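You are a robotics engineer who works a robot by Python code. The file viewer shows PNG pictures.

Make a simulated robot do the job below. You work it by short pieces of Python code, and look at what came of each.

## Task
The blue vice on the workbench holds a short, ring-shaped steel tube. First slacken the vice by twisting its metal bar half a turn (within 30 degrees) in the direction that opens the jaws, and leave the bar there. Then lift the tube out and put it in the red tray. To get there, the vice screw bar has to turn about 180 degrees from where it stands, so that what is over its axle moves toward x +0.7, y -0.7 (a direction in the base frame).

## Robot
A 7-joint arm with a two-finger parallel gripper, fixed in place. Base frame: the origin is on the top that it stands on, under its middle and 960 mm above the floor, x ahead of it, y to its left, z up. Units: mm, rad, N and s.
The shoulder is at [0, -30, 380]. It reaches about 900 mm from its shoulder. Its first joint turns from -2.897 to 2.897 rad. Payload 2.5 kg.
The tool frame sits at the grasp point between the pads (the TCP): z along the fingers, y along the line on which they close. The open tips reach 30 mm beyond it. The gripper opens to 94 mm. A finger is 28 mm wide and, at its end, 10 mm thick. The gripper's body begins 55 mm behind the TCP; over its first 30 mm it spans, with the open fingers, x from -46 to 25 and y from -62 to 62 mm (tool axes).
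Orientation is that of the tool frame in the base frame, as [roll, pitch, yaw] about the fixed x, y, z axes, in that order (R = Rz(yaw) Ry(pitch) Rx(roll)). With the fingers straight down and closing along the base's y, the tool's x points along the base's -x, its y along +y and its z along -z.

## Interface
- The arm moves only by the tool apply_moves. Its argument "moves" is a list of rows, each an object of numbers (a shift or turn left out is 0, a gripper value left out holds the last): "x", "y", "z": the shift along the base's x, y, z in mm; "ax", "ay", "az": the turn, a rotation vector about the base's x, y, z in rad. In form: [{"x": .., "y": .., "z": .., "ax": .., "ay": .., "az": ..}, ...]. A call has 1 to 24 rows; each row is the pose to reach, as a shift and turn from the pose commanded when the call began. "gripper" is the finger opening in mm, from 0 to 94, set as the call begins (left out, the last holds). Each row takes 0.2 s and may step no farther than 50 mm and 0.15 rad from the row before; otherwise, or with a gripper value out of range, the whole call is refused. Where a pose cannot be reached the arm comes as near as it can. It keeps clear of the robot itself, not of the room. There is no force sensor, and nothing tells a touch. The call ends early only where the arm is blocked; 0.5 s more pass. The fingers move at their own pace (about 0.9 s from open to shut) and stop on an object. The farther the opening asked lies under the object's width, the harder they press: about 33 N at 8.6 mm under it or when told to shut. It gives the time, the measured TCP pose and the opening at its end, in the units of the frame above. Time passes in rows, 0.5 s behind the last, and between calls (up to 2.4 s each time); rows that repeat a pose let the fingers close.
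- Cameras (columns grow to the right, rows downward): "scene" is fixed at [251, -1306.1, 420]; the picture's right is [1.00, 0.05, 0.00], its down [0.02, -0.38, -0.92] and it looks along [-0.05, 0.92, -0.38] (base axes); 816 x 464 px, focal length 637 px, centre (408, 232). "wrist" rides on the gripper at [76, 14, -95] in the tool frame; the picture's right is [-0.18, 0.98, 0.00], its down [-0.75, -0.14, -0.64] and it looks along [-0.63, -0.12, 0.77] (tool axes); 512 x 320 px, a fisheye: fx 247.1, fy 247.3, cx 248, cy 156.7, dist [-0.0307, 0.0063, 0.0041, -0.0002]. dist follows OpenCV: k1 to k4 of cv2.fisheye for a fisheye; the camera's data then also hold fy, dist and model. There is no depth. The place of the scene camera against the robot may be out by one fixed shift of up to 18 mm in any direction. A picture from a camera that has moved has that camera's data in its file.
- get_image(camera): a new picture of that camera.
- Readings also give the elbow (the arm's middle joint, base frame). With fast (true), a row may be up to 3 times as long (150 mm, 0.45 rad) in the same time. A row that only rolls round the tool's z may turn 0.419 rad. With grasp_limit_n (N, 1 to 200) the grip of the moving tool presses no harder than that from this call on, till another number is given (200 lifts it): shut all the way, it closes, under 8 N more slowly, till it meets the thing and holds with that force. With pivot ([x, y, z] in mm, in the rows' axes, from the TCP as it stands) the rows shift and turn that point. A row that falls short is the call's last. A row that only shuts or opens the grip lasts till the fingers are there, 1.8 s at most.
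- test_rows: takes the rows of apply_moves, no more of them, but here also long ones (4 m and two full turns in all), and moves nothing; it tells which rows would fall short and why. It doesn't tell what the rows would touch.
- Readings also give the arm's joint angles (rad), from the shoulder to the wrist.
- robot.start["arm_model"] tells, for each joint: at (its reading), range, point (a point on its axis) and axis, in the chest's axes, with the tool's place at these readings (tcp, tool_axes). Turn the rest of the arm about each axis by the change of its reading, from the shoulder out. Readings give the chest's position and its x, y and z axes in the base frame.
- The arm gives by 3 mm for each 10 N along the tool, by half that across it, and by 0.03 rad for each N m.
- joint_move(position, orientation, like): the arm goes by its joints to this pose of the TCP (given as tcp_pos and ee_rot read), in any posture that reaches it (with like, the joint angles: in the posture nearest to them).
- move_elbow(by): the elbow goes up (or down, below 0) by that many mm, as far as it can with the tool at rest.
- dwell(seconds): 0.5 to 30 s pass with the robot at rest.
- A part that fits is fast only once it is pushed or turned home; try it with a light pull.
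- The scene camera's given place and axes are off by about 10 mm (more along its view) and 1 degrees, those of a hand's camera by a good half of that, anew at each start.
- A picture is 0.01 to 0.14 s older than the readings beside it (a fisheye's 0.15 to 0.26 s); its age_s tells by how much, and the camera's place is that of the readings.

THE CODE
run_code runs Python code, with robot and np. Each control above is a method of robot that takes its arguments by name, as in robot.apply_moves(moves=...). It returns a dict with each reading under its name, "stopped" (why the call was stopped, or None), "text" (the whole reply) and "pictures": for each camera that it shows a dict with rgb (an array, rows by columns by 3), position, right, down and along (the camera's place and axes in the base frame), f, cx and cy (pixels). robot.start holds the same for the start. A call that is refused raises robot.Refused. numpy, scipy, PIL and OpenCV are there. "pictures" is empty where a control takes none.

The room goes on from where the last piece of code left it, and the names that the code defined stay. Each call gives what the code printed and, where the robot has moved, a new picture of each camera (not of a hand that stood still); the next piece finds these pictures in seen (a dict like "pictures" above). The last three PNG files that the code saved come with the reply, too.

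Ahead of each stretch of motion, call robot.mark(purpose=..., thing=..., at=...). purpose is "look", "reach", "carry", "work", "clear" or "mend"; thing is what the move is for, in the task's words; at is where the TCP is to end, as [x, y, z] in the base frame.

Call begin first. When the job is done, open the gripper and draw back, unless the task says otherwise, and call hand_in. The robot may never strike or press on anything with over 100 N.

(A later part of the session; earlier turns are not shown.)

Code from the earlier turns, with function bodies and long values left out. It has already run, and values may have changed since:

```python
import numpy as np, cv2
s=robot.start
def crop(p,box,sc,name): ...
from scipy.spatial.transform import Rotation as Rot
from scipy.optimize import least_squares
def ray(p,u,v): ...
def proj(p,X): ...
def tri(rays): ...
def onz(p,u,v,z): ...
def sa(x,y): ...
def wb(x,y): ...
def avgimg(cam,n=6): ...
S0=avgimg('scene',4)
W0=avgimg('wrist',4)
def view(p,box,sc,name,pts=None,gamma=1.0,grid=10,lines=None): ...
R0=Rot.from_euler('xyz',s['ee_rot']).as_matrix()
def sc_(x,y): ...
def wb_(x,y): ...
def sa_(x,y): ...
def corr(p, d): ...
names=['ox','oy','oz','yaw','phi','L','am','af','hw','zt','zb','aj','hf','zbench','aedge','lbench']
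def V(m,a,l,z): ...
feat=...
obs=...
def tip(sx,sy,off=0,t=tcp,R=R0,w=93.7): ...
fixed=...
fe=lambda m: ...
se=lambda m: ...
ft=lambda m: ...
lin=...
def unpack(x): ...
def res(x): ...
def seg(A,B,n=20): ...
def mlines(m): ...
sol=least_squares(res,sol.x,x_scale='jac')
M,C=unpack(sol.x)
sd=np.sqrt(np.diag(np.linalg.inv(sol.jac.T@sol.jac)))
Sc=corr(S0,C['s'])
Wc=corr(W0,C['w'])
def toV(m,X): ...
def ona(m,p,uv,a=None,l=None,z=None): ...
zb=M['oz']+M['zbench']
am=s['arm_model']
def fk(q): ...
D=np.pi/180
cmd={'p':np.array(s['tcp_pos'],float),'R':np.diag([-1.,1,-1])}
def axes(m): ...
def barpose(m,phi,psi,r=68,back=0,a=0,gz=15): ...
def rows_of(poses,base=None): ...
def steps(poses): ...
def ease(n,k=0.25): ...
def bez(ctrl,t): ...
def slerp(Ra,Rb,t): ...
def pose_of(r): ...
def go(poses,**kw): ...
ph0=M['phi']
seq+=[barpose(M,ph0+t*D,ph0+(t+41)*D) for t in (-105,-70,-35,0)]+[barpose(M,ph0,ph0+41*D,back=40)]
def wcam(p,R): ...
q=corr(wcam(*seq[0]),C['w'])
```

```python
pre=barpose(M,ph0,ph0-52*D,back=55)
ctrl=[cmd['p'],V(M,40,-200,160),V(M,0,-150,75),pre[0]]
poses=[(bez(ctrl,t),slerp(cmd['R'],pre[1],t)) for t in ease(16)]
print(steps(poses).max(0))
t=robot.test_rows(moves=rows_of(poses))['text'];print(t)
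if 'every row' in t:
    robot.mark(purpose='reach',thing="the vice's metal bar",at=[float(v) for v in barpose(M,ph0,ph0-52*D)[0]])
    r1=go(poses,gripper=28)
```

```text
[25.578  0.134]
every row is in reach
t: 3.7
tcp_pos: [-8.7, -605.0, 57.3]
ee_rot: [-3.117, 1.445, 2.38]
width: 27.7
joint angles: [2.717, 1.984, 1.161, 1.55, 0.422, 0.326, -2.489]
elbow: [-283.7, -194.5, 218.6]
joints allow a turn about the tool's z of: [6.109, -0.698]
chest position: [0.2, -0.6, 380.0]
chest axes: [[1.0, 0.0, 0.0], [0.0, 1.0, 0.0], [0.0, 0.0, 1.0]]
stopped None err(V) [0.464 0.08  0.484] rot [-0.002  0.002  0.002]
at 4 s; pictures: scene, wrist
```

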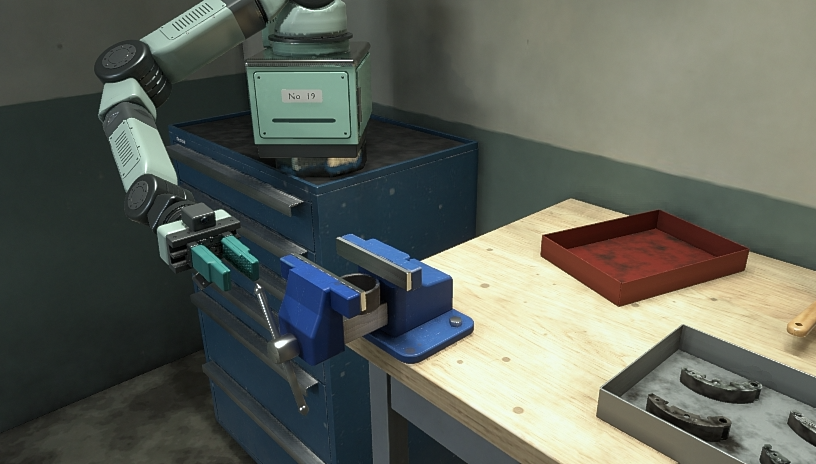

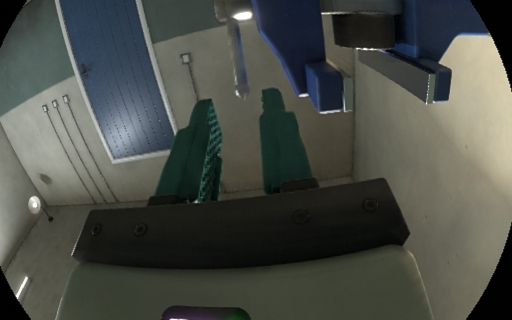

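```python
S1=avgimg('scene',4);W1=avgimg('wrist',6)
t1,R1=pose_of(r1)
tp=np.array([tip(sx,sy,o,t1,R1,27.7) for sx in(-1,1) for sy in(-1,1) for o in(0,10)])
view(S1,(170,215,310,325),10,'a.png',proj(corr(S1,C['s']),tp),0.7)
view(W1,(180,0,340,130),9,'b.png',proj(corr(W1,C['w']),np.r_[tp,[feat[k](M) for k in('b1','hub','jTn')]]),0.55)
view(W1,(300,0,470,130),8,'c.png',proj(corr(W1,C['w']),[feat[k](M) for k in('jTn','jTp','mTn','mBn','mTp','mBp','fTn','fBn','fTp','fBp')]),0.55)
```

```text
at 4 s; pictures: a.png, b.png, c.png
```

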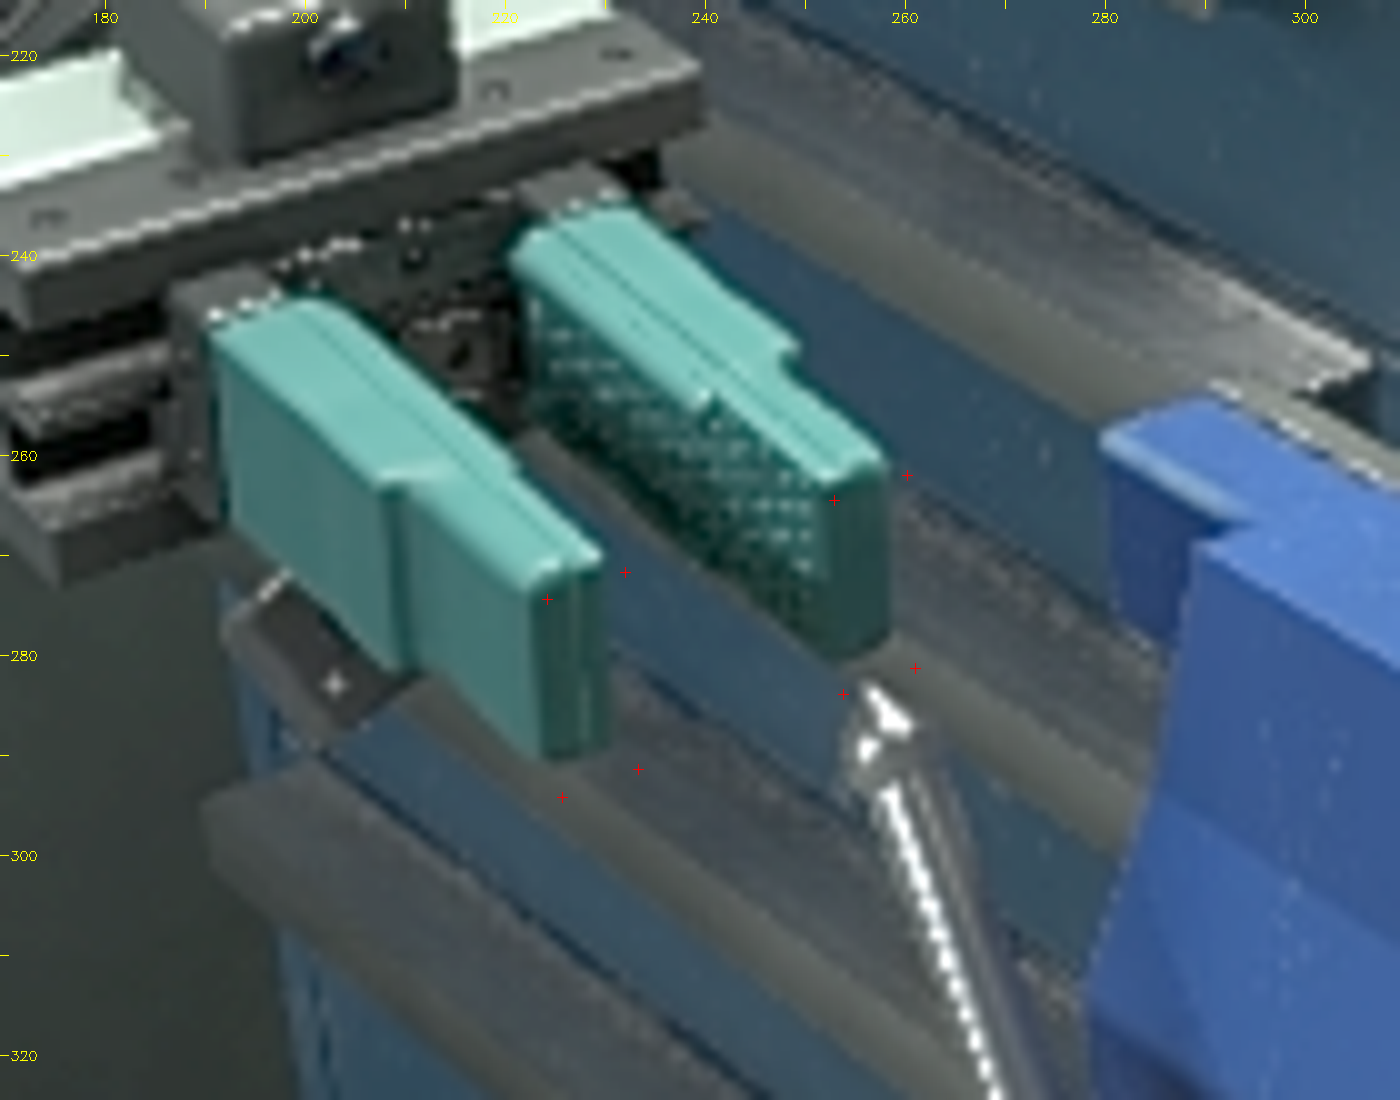

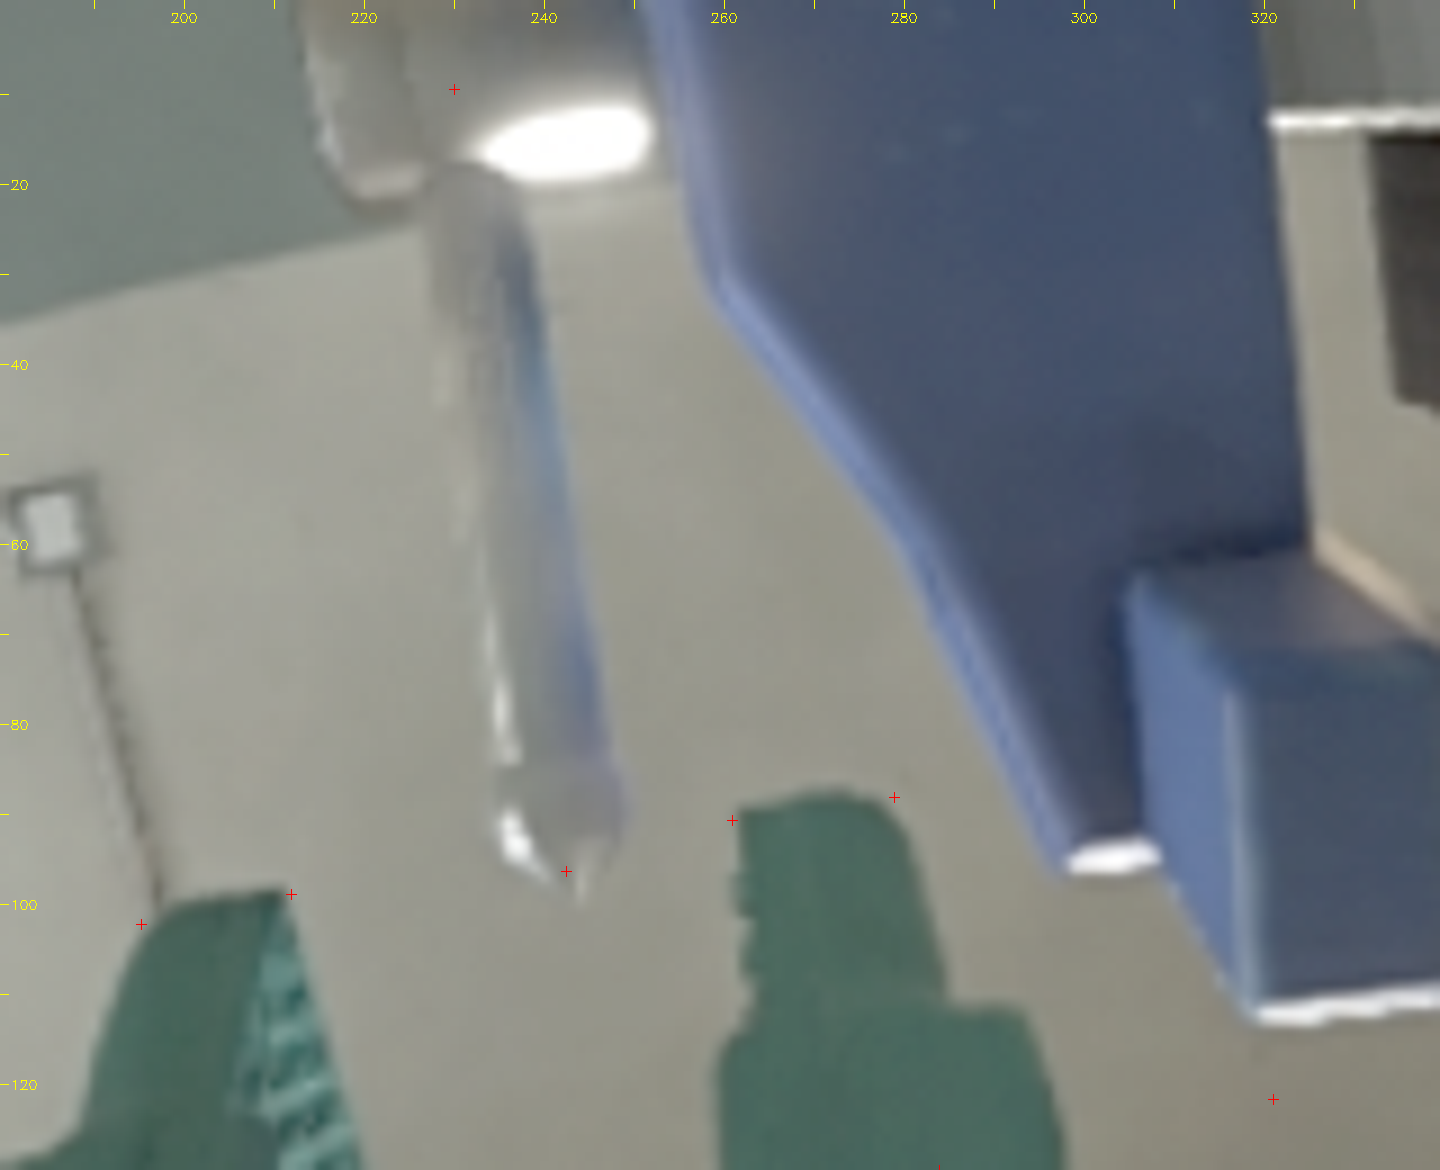

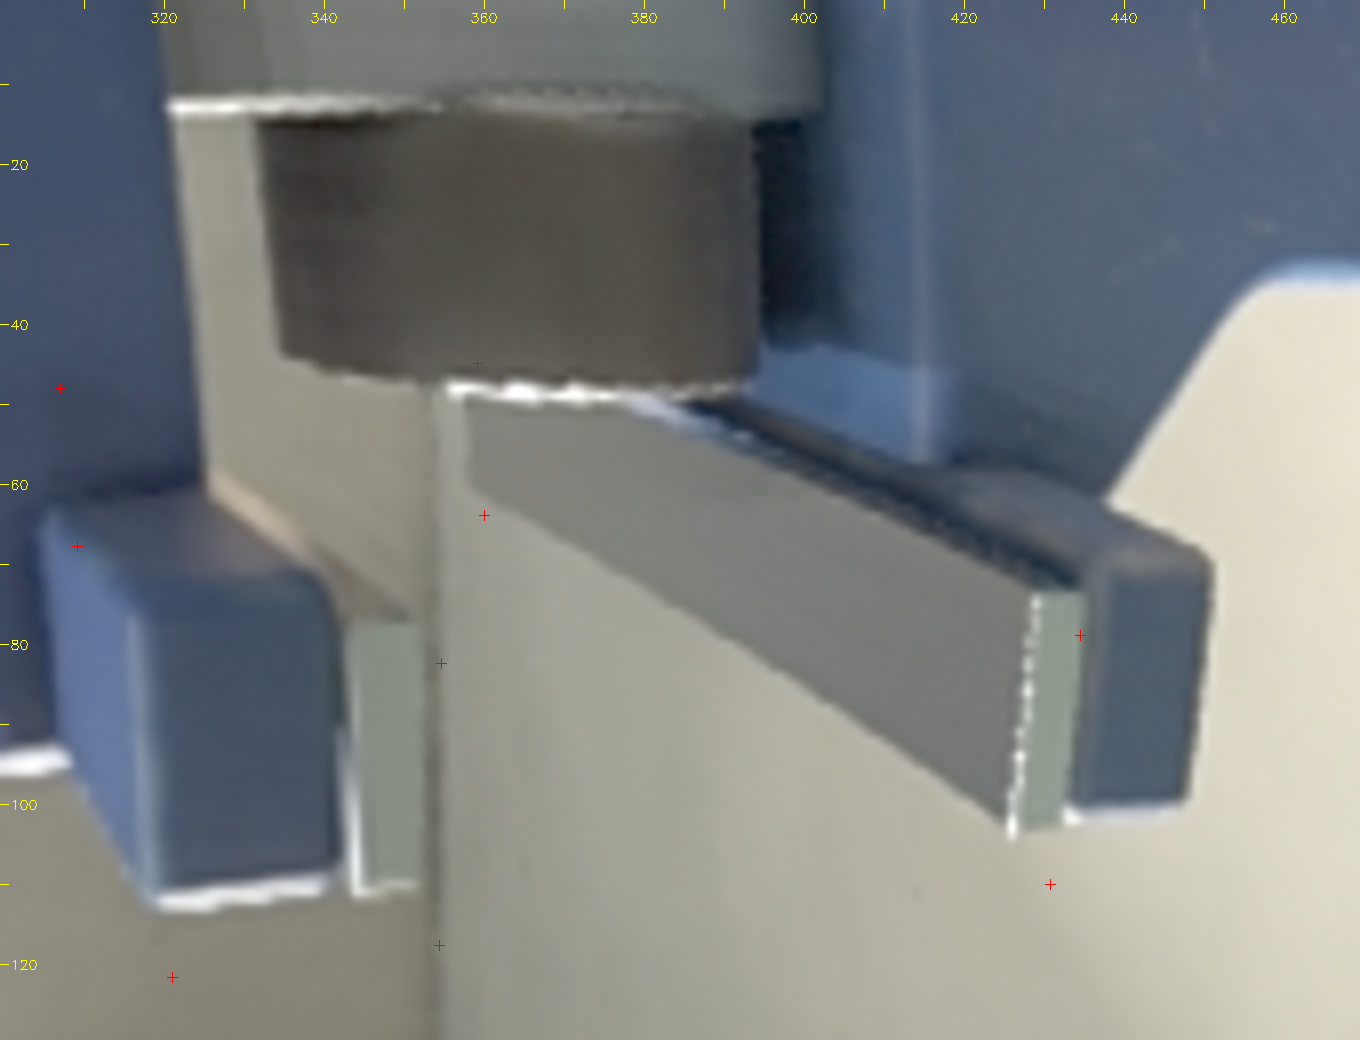

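```python
def px(box,sc): return lambda x,y: np.array([box[0]+x/sc-0.5,box[1]+y/sc-0.5])
a1=px((170,215),10);b1=px((180,0),9);c1=px((300,0),8)
feat['b1']=lambda m:V(m,0,m['L']*np.sin(m['phi']),m['L']*np.cos(m['phi']))
obs+=[(W1,'w','b1',b1(563,815),1),(W1,'w','jTn',c1(148,915),1),(W1,'w','mTn',c1(422,890),.7),(W1,'w','mBn',c1(422,622),.7),
(W1,'w','fTn',c1(1010,838),.7),(W1,'w','fBn',c1(1035,593),.7),(W1,'w','fTp',c1(472,495),.7)]
T1=lambda sx,sy,o=0:tip(sx,sy,o,t1,R1,27.7)
fixed+=[(S1,'s',T1(-1,-1),a1(606,552),.7),(S1,'s',T1(1,-1),a1(612,745),.7),(S1,'s',T1(-1,1),a1(815,480),.7),(S1,'s',T1(1,1),a1(822,665),1),
(S1,'s',T1(-1,-1,10),a1(527,580),1),(S1,'s',T1(1,-1,10),a1(535,768),1),(S1,'s',T1(-1,1,10),a1(890,455),1),(S1,'s',T1(1,1,10),a1(895,640),1),
(W1,'w',T1(1,-1),b1(284,888),1),(W1,'w',T1(1,1),b1(738,808),1)]
rod=lambda m:(feat['b1'](m),feat['b2'](m))
lin+=[(W1,'w',rod,b1(478,250),.7),(W1,'w',rod,b1(550,700),.7),(S0,'s',rod,sc_(218,700),.5),(S0,'s',rod,sc_(285,870),.7)]
sol=least_squares(res,sol.x,x_scale='jac',loss='soft_l1',f_scale=1.5);M,C=unpack(sol.x)
sd=np.sqrt(np.diag(np.linalg.inv(sol.jac.T@sol.jac)))
for n,e in zip(names,sd): print(n,round(M[n],3),'+-',round(e,3))
print(C,sol.cost);print(sol.fun)
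Sc=corr(S0,C['s']);W1c=corr(W1,C['w'])
print('body profile',[ona(M,W1c,b1(*q),l=-33) for q in [(640,0),(712,310),(905,570),(1058,880)]])
# ring
def ringpts(g,z,n=360):
    t=np.linspace(0,2*np.pi,n);return np.array([V(M,g[0]+g[2]*np.cos(u),g[1]+g[2]*np.sin(u),z) for u in t])
def rres(g):
    r=[]
    top=ringpts(g,g[3]);bot=ringpts(g,g[4])
    def dist(p,P,uv): return np.min(np.linalg.norm(proj(p,P)-uv,axis=1))
    for uv in [sc_(700,317),sc_(620,335),sc_(790,332),sc_(838,378),sc_(800,428)]: r.append(dist(Sc,top,uv))
    for uv in [sc_(838,510),sc_(790,552),sc_(740,567)]: r.append(dist(Sc,bot,uv))
    for uv in [c1(280,352),c1(400,382),c1(560,402),c1(700,398),c1(758,378)]: r.append(dist(W1c,top,uv))
    mid=proj(W1c,ringpts(g,(g[3]+g[4])/2));r+= [mid[:,0].min()-c1(267,240)[0],mid[:,0].max()-c1(757,240)[0]]
    return r
gs=least_squares(rres,[103,0,27,50,20],diff_step=1e-2);print(gs.x,gs.fun);G=gs.x
view(S0,(240,220,420,425),6,'a.png',None,0.6,10,[proj(Sc,l) for l in mlines(M)+[ringpts(G,G[3]),ringpts(G,G[4])]])
view(W1,(190,0,470,130),5,'b.png',proj(W1c,[feat['hub'](M)]),0.6,10,[proj(W1c,l) for l in mlines(M)[:9]+[ringpts(G,G[3]),ringpts(G,G[4])]])
```

```text
ox 68.817 +- 0.658
oy -683.441 +- 1.032
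oz -12.275 +- 0.878
yaw 0.788 +- 0.004
phi -0.551 +- 0.017
L 75.108 +- 0.719
am 72.536 +- 0.64
af 136.01 +- 0.849
hw 70.654 +- 0.553
zt 77.443 +- 0.845
zb 53.915 +- 0.817
aj 48.795 +- 0.698
hf -11.353 +- 1.877
zbench -48.133 +- 2.114
aedge 131.845 +- 2.08
lbench -132.727 +- 2.002
{'s': array([ 3.819, 10.855,  4.076, -0.016, -0.006,  0.009]), 'w': array([ 3.299,  2.513, -0.09 , -0.012,  0.006, -0.006])} 27.32319429296024
[-0.413  0.405  0.507  1.808 -0.26   1.492  0.066  0.172 -0.232  0.015
 -0.3   -0.519  2.864 -0.336 -0.511 -0.487 -0.133  0.178 -0.274 -1.248
 -0.305  1.398  0.701  0.099 -0.119 -0.27  -0.718 -0.104 -0.056  0.299
 -0.777  0.75   0.878  2.072 -1.178 -0.393 -0.061  0.387  0.281  0.984
 -0.14   0.363 -0.393 -0.417  0.617  0.047  0.654  0.467 -0.067 -0.745
 -0.124 -0.905 -0.07  -0.659 -1.951  0.188 -0.045 -0.118  0.782 -1.469
 -1.163 -0.734  1.296 -0.028 -0.414 -0.583 -0.037 -0.662  1.006 -0.36
 -0.284 -0.289  0.052  0.509  0.163 -0.682  0.838  0.14  -0.437 -0.134
 -0.114  0.471  1.177 -0.124 -0.968  0.504  0.092 -0.138  0.515 -0.604
  2.199  0.243 -0.495 -0.625  0.646  0.293 -0.251  0.382  1.086  0.291
 -1.327 -0.511  0.748  0.943  0.718 -0.026 -1.648  0.802 -0.788]
body profile [array([ 17.743, -33.   ,  -1.649]), array([ 18.901, -33.   ,  24.81 ]), array([ 30.956, -33.   ,  48.773]), array([ 40.671, -33.   ,  77.909])]
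[113.939   0.621  28.51   44.977  16.765] [0.789 0.411 0.233 0.126 0.388 0.163 0.178 0.116 0.038 0.922 0.266 0.109
 0.267 0.06  0.013]
at 4 s; pictures: a.png, b.png
```

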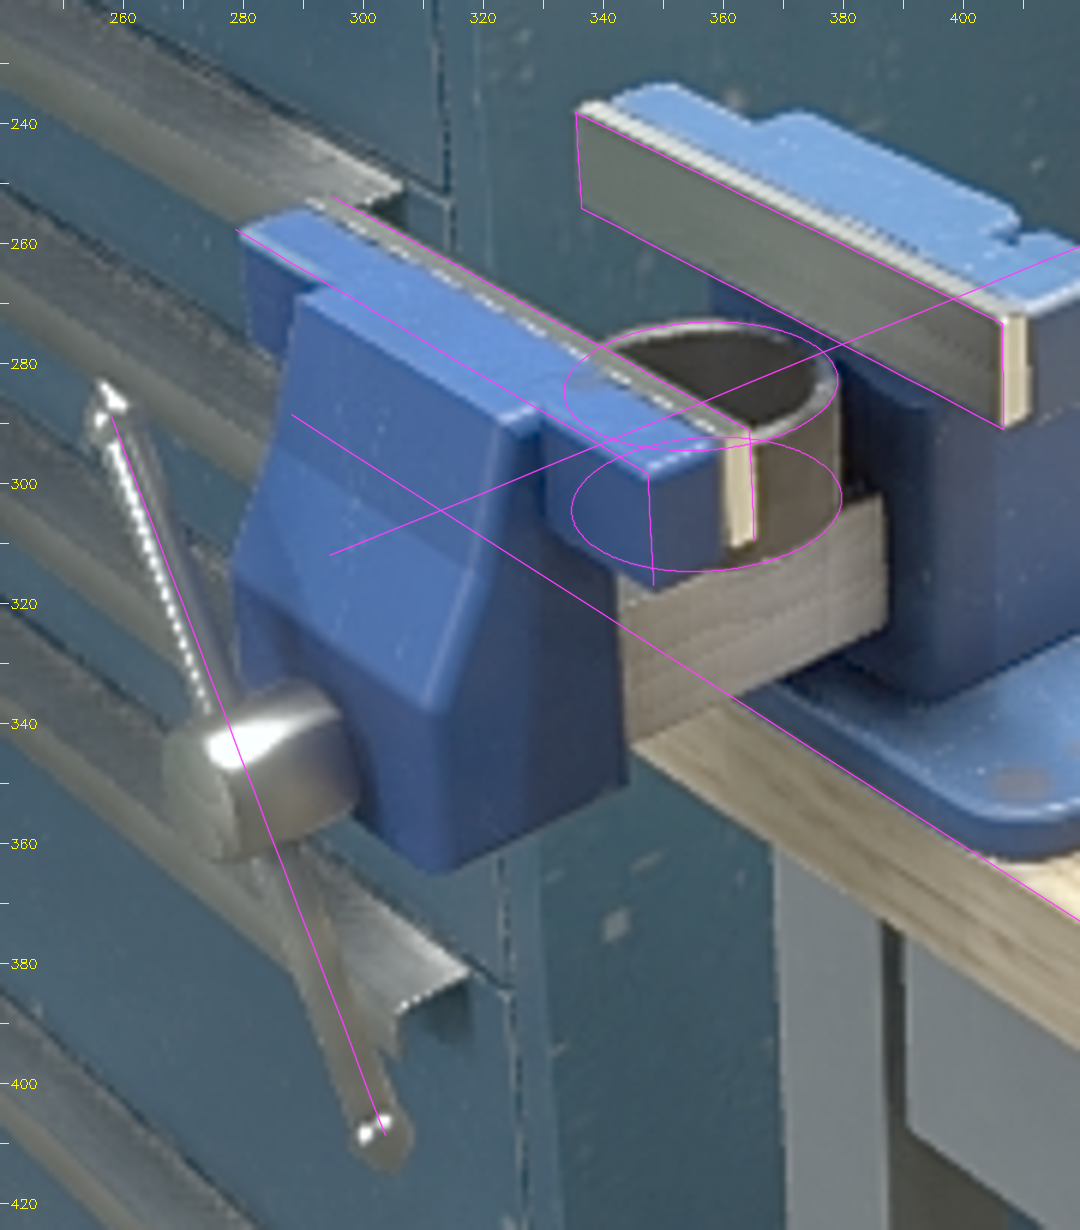

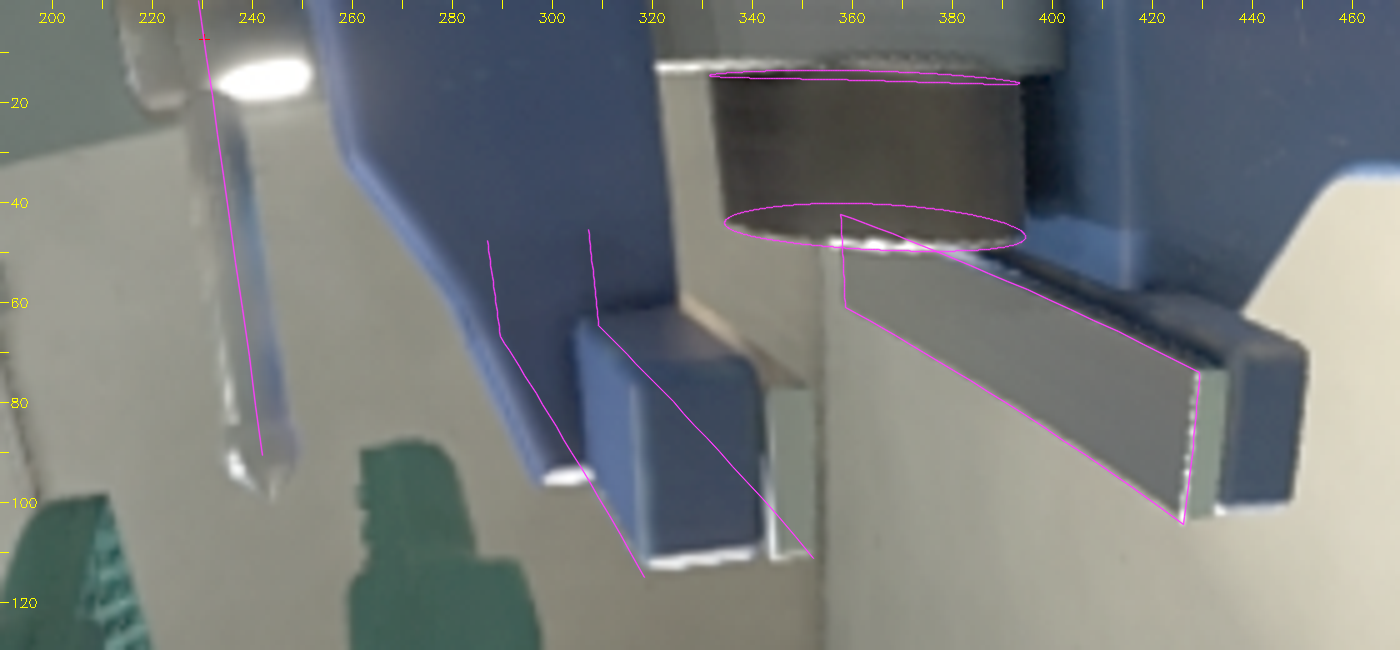

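```python
ph0=M['phi'];d1=52*D;T1st=73*D
g1=barpose(M,ph0,ph0-d1,a=-0.5)
ctrl=[cmd['p'],barpose(M,ph0,ph0-d1,back=30,a=-0.5)[0],g1[0]]
poses=[(bez(ctrl,t),slerp(cmd['R'],g1[1],t)) for t in ease(5,0.4)]
turn=[barpose(M,ph0+t*T1st,ph0-d1+t*T1st,a=-0.5) for t in ease(16,0.2)]
print([np.linalg.norm(p-R[:,2]*205-[0,-30,380]).round() for p,R in turn])
t=robot.test_rows(moves=rows_of(poses+turn))['text'];print(t)
if 'every row' in t:
    robot.mark(purpose='reach',thing="the vice's metal bar",at=[float(v) for v in g1[0]])
    r=go(poses)
    r2=go([g1],gripper=0)
```

```text
[np.float64(576.0), np.float64(572.0), np.float64(566.0), np.float64(562.0), np.float64(560.0), np.float64(561.0), np.float64(566.0), np.float64(573.0), np.float64(583.0), np.float64(596.0), np.float64(610.0), np.float64(627.0), np.float64(645.0), np.float64(660.0), np.float64(669.0), np.float64(673.0)]
every row is in reach
t: 5.1
tcp_pos: [33.2, -648.7, 49.2]
ee_rot: [-3.121, 1.456, 2.382]
width: 27.7
joint angles: [2.545, 2.035, 1.239, 1.391, 0.442, 0.33, -2.498]
elbow: [-246.5, -239.6, 204.5]
joints allow a turn about the tool's z of: [5.934, -0.524]
chest position: [0.2, -0.6, 380.0]
chest axes: [[1.0, 0.0, 0.0], [0.0, 1.0, 0.0], [0.0, 0.0, 1.0]]
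stopped None err(V) [-0.013  0.767  1.87 ] rot [0.    0.004 0.003]
t: 5.8
tcp_pos: [33.2, -648.1, 48.0]
ee_rot: [3.121, 1.459, 2.342]
width: 12.4
joint angles: [2.545, 2.039, 1.241, 1.391, 0.442, 0.333, -2.498]
elbow: [-244.5, -240.9, 204.1]
joints allow a turn about the tool's z of: [5.934, -0.524]
chest position: [0.2, -0.6, 380.0]
chest axes: [[1.0, 0.0, 0.0], [0.0, 1.0, 0.0], [0.0, 0.0, 1.0]]
stopped None err(V) [0.413 0.343 0.67 ] rot [ 0.001 -0.002  0.004]
at 6 s; pictures: scene, wrist
```

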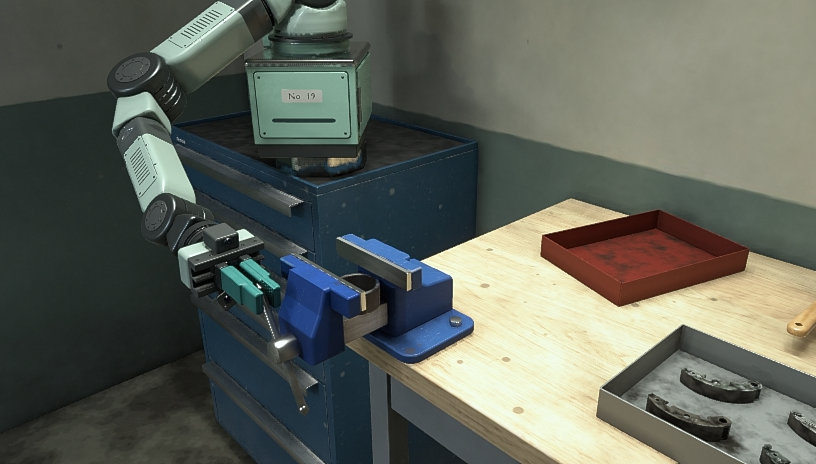

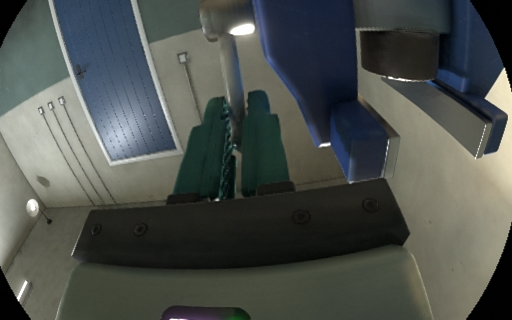

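```python
S2=avgimg('scene',3);W2=avgimg('wrist',4)
rr=robot.get_image(camera='wrist');print(rr['text'])
view(S2,(190,220,330,370),8,'a.png',None,0.7)
view(W2,(180,0,512,210),4,'b.png',proj(corr(W2,C['w']),[feat[k](M) for k in('hub','b1','jTn','mTn','mBn','fTn','fBn','fTp')]),0.55,10,[proj(corr(W2,C['w']),l) for l in [ringpts(G,G[3]),ringpts(G,G[4])]])
```

```text
taken
at 6 s; pictures: a.png, b.png
```

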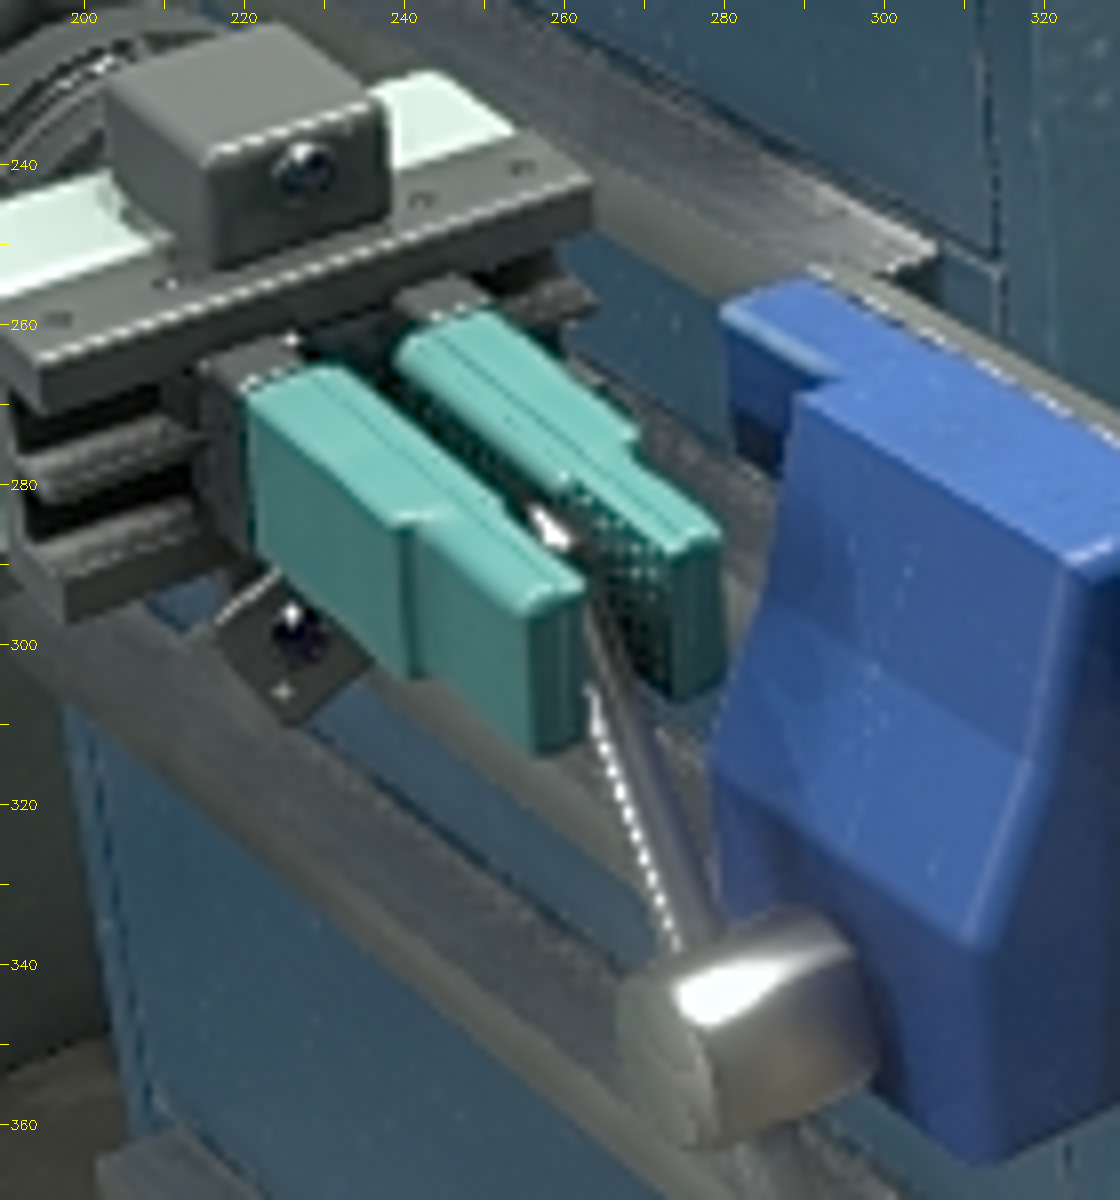

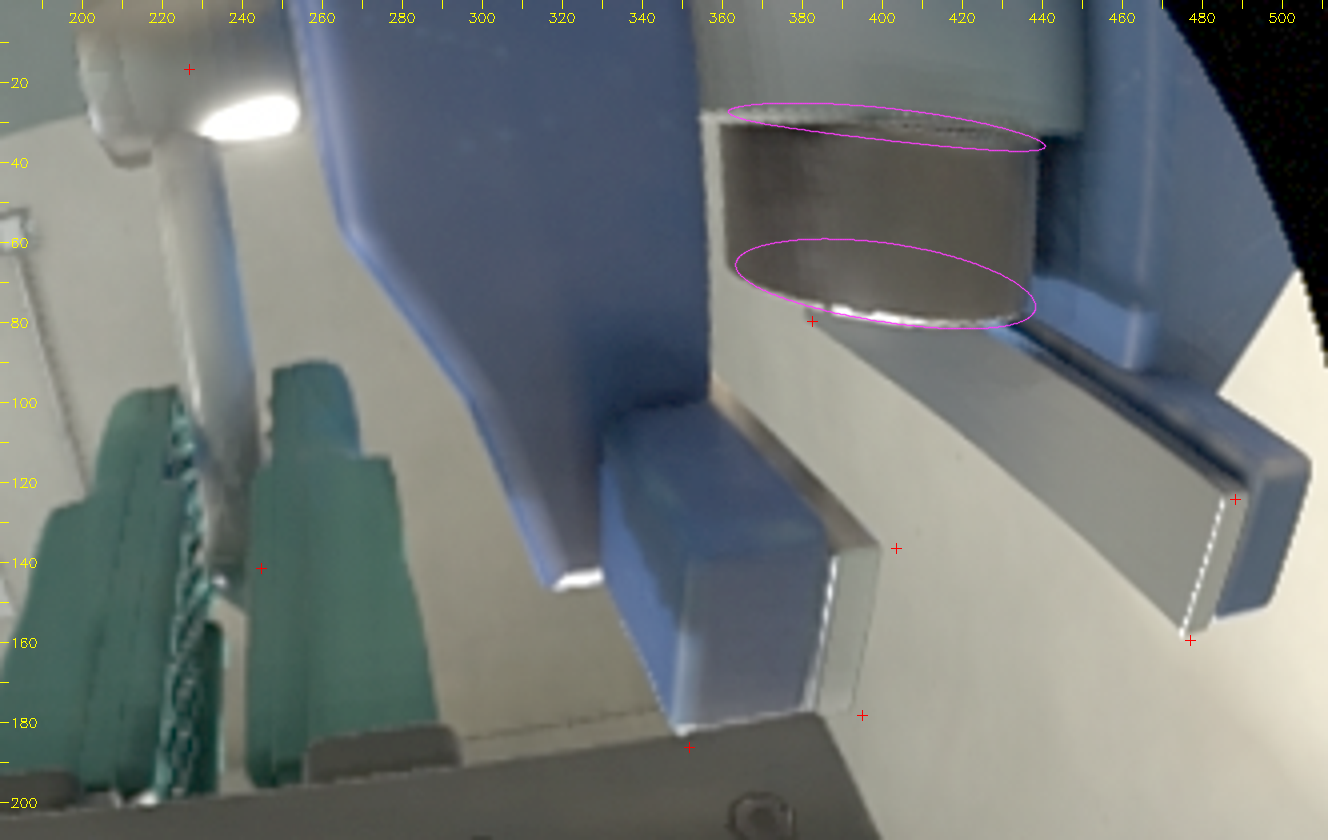

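```python
turn=[barpose(M,ph0+t*T1st,ph0-d1+t*T1st,a=-0.5-1.0*t) for t in ease(16,0.2)]
print(steps(turn).max(0))
robot.mark(purpose='work',thing="the vice's metal bar",at=[float(v) for v in turn[-1][0]])
r3=go(turn)
S3=avgimg('scene',3);W3=avgimg('wrist',4)
M3=dict(M);M3['phi']=ph0+T1st
view(S3,(220,210,420,420),6,'a.png',None,0.7,10,[proj(Sc,l) for l in mlines(M3)[:9]])
view(W3,(150,0,512,210),4,'b.png',proj(corr(W3,C['w']),[feat[k](M3) for k in('hub','b1','b2','jTn','mTn','mBn','fTn','fBn','fTp')]),0.7,10,[proj(corr(W3,C['w']),l) for l in [ringpts(G,G[3]),ringpts(G,G[4])]])
```

```text
[7.767 0.099]
t: 9.3
tcp_pos: [97.1, -713.3, 53.0]
ee_rot: [3.141, 0.181, 2.355]
width: 12.4
joint angles: [1.358, 1.44, -0.323, 0.712, 0.543, 0.909, -0.911]
elbow: [68.3, -389.1, 394.4]
joints allow a turn about the tool's z of: [4.014, -2.269]
chest position: [0.2, -0.6, 380.0]
chest axes: [[1.0, 0.0, 0.0], [0.0, 1.0, 0.0001], [0.0, -0.0001, 1.0]]
stopped None err(V) [ 0.297 -1.121 -0.463] rot [ 0.003  0.002 -0.003]
at 9 s; pictures: scene, wrist, a.png, b.png
```

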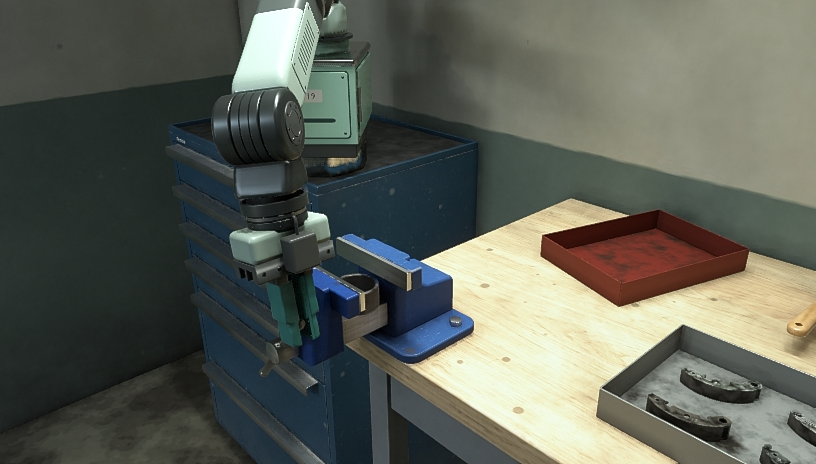

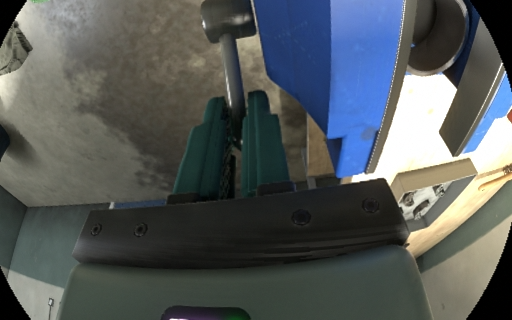

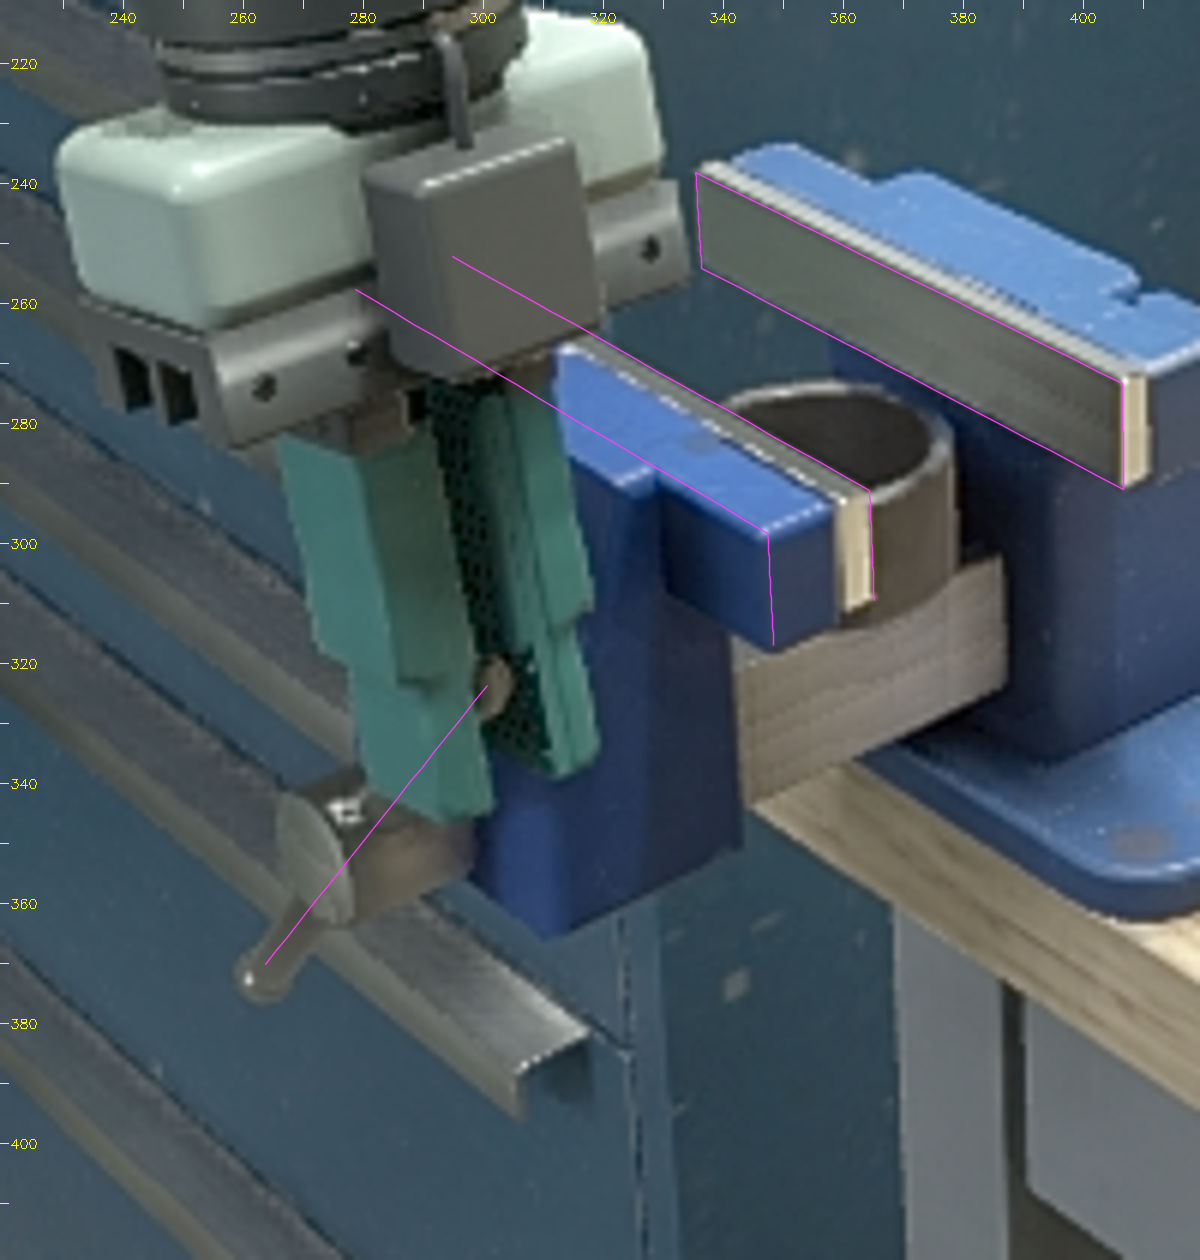

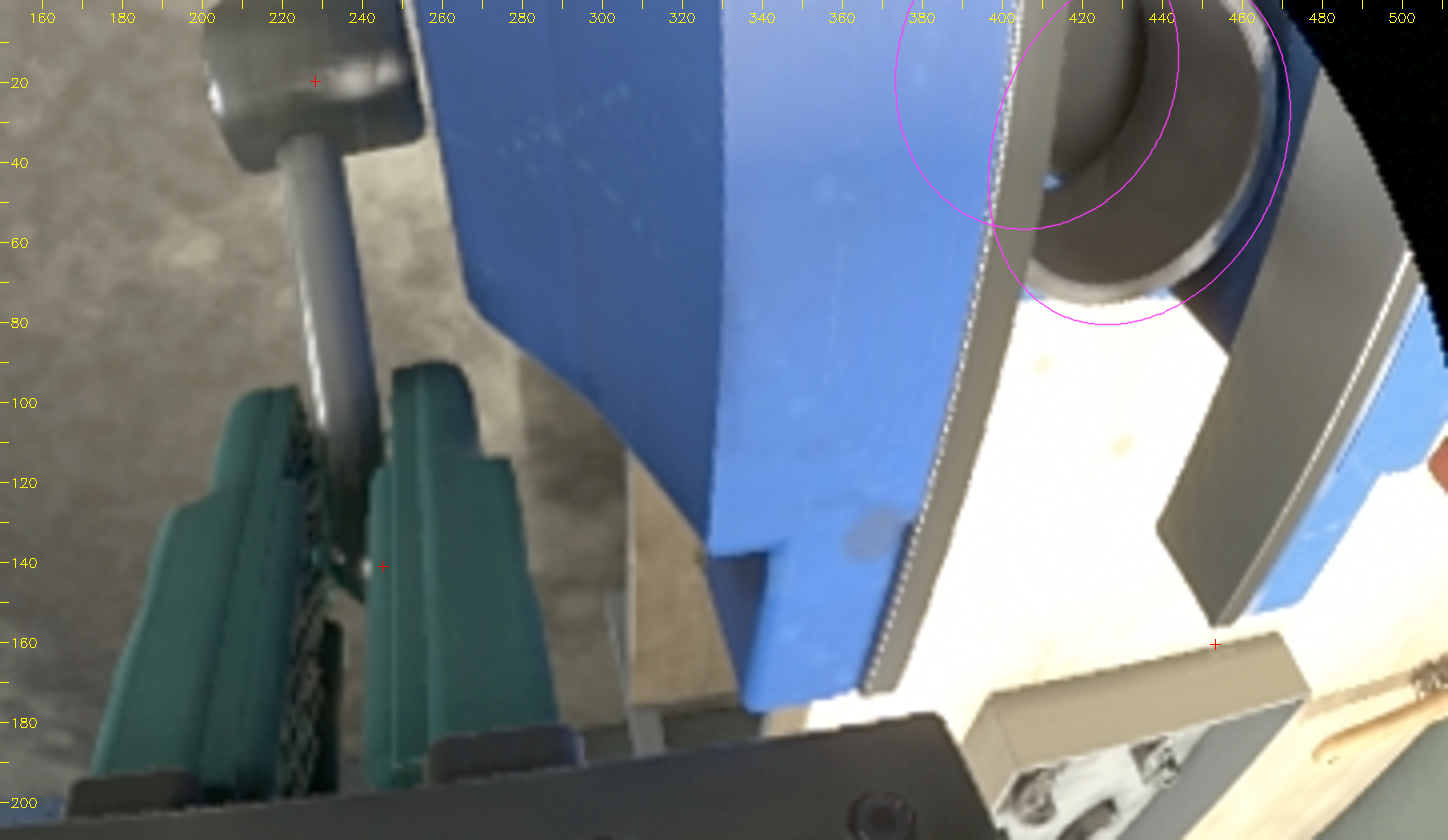

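```python
def shift(Pa,Pb,box):
    a=cv2.cvtColor(Pa['rgb'],cv2.COLOR_RGB2GRAY).astype(np.float32);b=cv2.cvtColor(Pb['rgb'],cv2.COLOR_RGB2GRAY).astype(np.float32)
    t=a[box[1]:box[3],box[0]:box[2]];w=np.array([[1,0,box[0]],[0,1,box[1]]],np.float32)
    _,w=cv2.findTransformECC(t,b,w,cv2.MOTION_TRANSLATION,(3,100,1e-6),None,1);return w[:,2]-box[:2]
print('moving jaw px',shift(S0,S3,(340,284,368,314)),'fixed jaw px',shift(S0,S3,(398,264,424,294)),'px per mm of a',proj(Sc,V(M,71,70,65))-proj(Sc,V(M,70,70,65)))
b2=px((180,0),4);b3=px((150,0),4);a3=px((220,210),6)
names+=['phi3','da3'];x0=np.r_[sol.x[:16],ph0+T1st,-1,sol.x[16:]]
feat['b1_3']=lambda m:V(m,m['da3'],m['L']*np.sin(m['phi3']),m['L']*np.cos(m['phi3']))
feat['b2_3']=lambda m:V(m,m['da3'],-m['L']*np.sin(m['phi3']),-m['L']*np.cos(m['phi3']))
feat['mTp_3']=lambda m:V(m,m['am']+m['da3'],m['hw'],m['zt'])
obs+=[(W2,'w','mBn',b2(882,543),1),(W2,'w','fBn',b2(1226,492),1),(W2,'w','fTn',b2(1183,638),1),(W2,'w','fTp',b2(806,318),1),
(W3,'w','fTp',b3(1215,628),1),(W3,'w','fBp',b3(1155,528),1),(W3,'w','mTp_3',b3(897,688),1),(S3,'s','b2_3',a3(262,975),.7),(S3,'s','b1_3',a3(484,690),1),(S3,'s','mTp_3',sc_(750,430)+shift(S0,S3,(340,284,368,314)),.7)]
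t3,R3=pose_of(r3);t2,R2=pose_of(r2)
fixed+=[(S3,'s',tip(-1,-1,0,t3,R3,12.4),a3(494,806),1),(S3,'s',tip(-1,-1,10,t3,R3,12.4),a3(443,826),1),(S3,'s',tip(-1,1,0,t3,R3,12.4),a3(556,780),1),(S3,'s',tip(-1,1,10,t3,R3,12.4),a3(602,757),1)]
rod3=lambda m:(feat['b1_3'](m),feat['b2_3'](m))
lin+=[(W2,'w',rod,b2(187,160),1),(W2,'w',rod,b2(218,380),1),(W3,'w',rod3,b3(311,160),1),(W3,'w',rod3,b3(341,380),1)]
sol=least_squares(res,x0,x_scale='jac',loss='soft_l1',f_scale=1.5);M,C=unpack(sol.x)
sd=np.sqrt(np.diag(np.linalg.inv(sol.jac.T@sol.jac)))
for n,e in zip(names,sd): print(n,round(M[n],3),'+-',round(e,3))
print(C,sol.cost,np.abs(sol.fun).max(),(M['phi3']-M['phi'])/D)
Sc=corr(S0,C['s'])
print('tcp in V',toV(M,t2),toV(M,t3))
```

```text
moving jaw px [-0.791  0.304] fixed jaw px [ 0.021 -0.002] px per mm of a [[ 0.697 -0.303]]
ox 67.964 +- 0.419
oy -682.776 +- 0.526
oz -13.17 +- 0.705
yaw 0.789 +- 0.003
phi -0.542 +- 0.015
L 75.24 +- 0.684
am 73.242 +- 0.537
af 136.749 +- 0.761
hw 70.182 +- 0.377
zt 77.849 +- 0.758
zb 54.331 +- 0.742
aj 49.454 +- 0.65
hf -11.076 +- 1.868
zbench -48.2 +- 2.051
aedge 132.146 +- 2.024
lbench -131.718 +- 1.831
phi3 0.71 +- 0.012
da3 -1.381 +- 0.447
{'s': array([ 1.145, 10.617,  3.724, -0.016, -0.003,  0.009]), 'w': array([ 3.557,  3.123, -1.628, -0.009,  0.006, -0.005])} 48.04279142893836 3.2499150277516264 71.75295572968585
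tcp in V [  0.118 -49.101  61.17 ] [-1.136 42.182 66.17 ]
at 9 s; pictures: none, as the robot has not moved
```

```python
phA=M['phi3'];phB=phA-np.pi;phE=M['phi']
def plan2(dA,dE):
    psA=-10.6*D;psB=phB-dA
    start=(cmd['p'].copy(),cmd['R'].copy())
    g2=barpose(M,phB,psB,r=74,a=-1,gz=12)
    poses=[]
    for t in ease(16,0.2):
        w=np.clip((t-0.03)/0.92,0,1);w=w*w*(3-2*w)*0.5+w*0.5
        phi=phA+(phB-phA)*w;psi=psA+(psB-psA)*t
        rr=68+6*t+8*np.sin(np.pi*t)
        back=26*np.sin(np.pi*t)**0.6 if t<1-1e-9 else 0
        poses.append(barpose(M,phi,psi,r=rr,a=-1.3+0.3*t-2*np.sin(np.pi*t),gz=15-3*t,back=back))
    turn=[barpose(M,phB+(phE-phB)*t,phB+(phE-phB)*t-(dA+(dE-dA)*t),r=74,a=-1-1.6*t,gz=12) for t in ease(20,0.15)]
    return poses,turn
for dA,dE in [(-41,-41),(-48,-36)]:
    P,Tn=plan2(dA*D,dE*D)
    print(dA,dE,steps(P+Tn).max(0),[int(np.linalg.norm(p-R[:,2]*205-[0,-30,380])) for p,R in (P[-1],Tn[-1])])
    print(robot.test_rows(moves=rows_of(P+Tn[2::3]+[Tn[-1]]))['text'])
# clearance of the inner finger and the hand from the vice
def vice_pts():
    pts=[]
    prof=[(-20,19),(24,19),(48,31.5),(78,41)]
    for z in np.arange(-20,79,3):
        a=np.interp(z,[p[0] for p in prof],[p[1] for p in prof])
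        for l in np.arange(-35,36,3.5): pts.append((a,l,z))
        for aa in np.arange(a,70,4): pts+=[(aa,-35,z),(aa,35,z)]
    for l in np.arange(-71,72,3.5):
        for z in np.arange(54,79,4): pts.append((49,l,z))
        for aa in np.arange(49,74,4): pts+=[(aa,l,78),(aa,l,54)]
    for t in np.linspace(0,6.28,30):
        for aa in range(-12,20,4): pts.append((aa,15*np.sin(t),15*np.cos(t)))
    return np.array([V(M,p[0]-1.5,p[1],p[2]) for p in pts])
VP=vice_pts()
def clear(pose,w,pts=None):
    X=((VP if pts is None else pts)-pose[0])@pose[1];out=[]
    boxes=[((-14,w/2,8),(14,w/2+10,30)),((-14,w/2,-55),(14,w/2+18,8)),((-14,-w/2-10,8),(14,-w/2,30)),((-14,-w/2-18,-55),(14,-w/2,8)),((-25,-55,-110),(25,55,-55)),((-46,-20,-100),(-25,20,-55)),((60,-5,-125),(105,35,-82))]
    for lo,hi in boxes: out.append(np.linalg.norm(np.maximum(0,np.maximum(np.array(lo)-X,X-np.array(hi))),axis=1).min())
    return np.round(out,1)
for p in P: print(toV(M,p[0]),clear(p,28))
print(np.min([clear(p,13) for p in Tn],0),clear(Tn[-1],28))
```

```text
-41 -41 [30.729  0.119] [681, 667]
every row is in reach
-48 -36 [30.377  0.11 ] [662, 652]
every row is in reach
[-1.373 40.837 70.106] [ 2.1  3.  35.5 45.6 41.  58.6 53.7]
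[-1.591 37.659 76.747] [ 5.1  5.  38.7 48.5 45.7 65.  55.3]
[-1.943 27.321 87.807] [ 9.7  8.3 43.9 52.2 53.3 74.9 60.3]
[-2.356  8.778 99.365] [13.6 13.7 49.6 55.7 60.1 86.4 68.2]
[ -2.703 -15.246 105.881] [15.9 18.4 52.1 57.7 61.2 92.3 77.5]
[ -2.961 -42.685 104.594] [15.9 21.6 52.1 59.  59.9 90.5 89.3]
[ -3.114 -69.943  93.783] [ 19.4  18.8  54.1  63.1  65.5  81.1 105.4]
[ -3.15  -92.725  73.782] [ 26.6  19.9  56.1  65.   69.2  76.1 124.2]
[  -3.067 -107.402   47.187] [ 28.9  28.9  55.8  68.2  72.   75.4 139.3]
[  -2.867 -112.239   18.095] [ 44.2  42.9  56.   72.7  79.4  76.5 151.8]
[  -2.563 -107.843   -9.252] [ 39.9  60.5  52.4  69.4  82.5  78.6 163.3]
[ -2.169 -96.664 -31.72 ] [ 29.7  50.5  44.9  60.7  87.6  79.3 163.6]
[ -1.709 -81.845 -47.854] [ 23.5  40.   40.7  52.   93.5  82.3 156.1]
[ -1.32  -69.391 -55.874] [ 23.6  34.   40.4  47.3  88.6  85.  150.5]
[ -1.08  -64.104 -56.379] [ 22.2  30.8  39.4  44.8  85.1  84.3 147.1]
[ -1.    -60.24  -56.387] [ 21.7  28.3  36.8  43.1  81.8  81.1 144.4]
[ 8.4 11.5 27.7 37.2 19.9 34.  81.3] [ 6.2  6.1 36.4 49.7 50.  54.6 87.6]
at 9 s; pictures: scene, wrist
```

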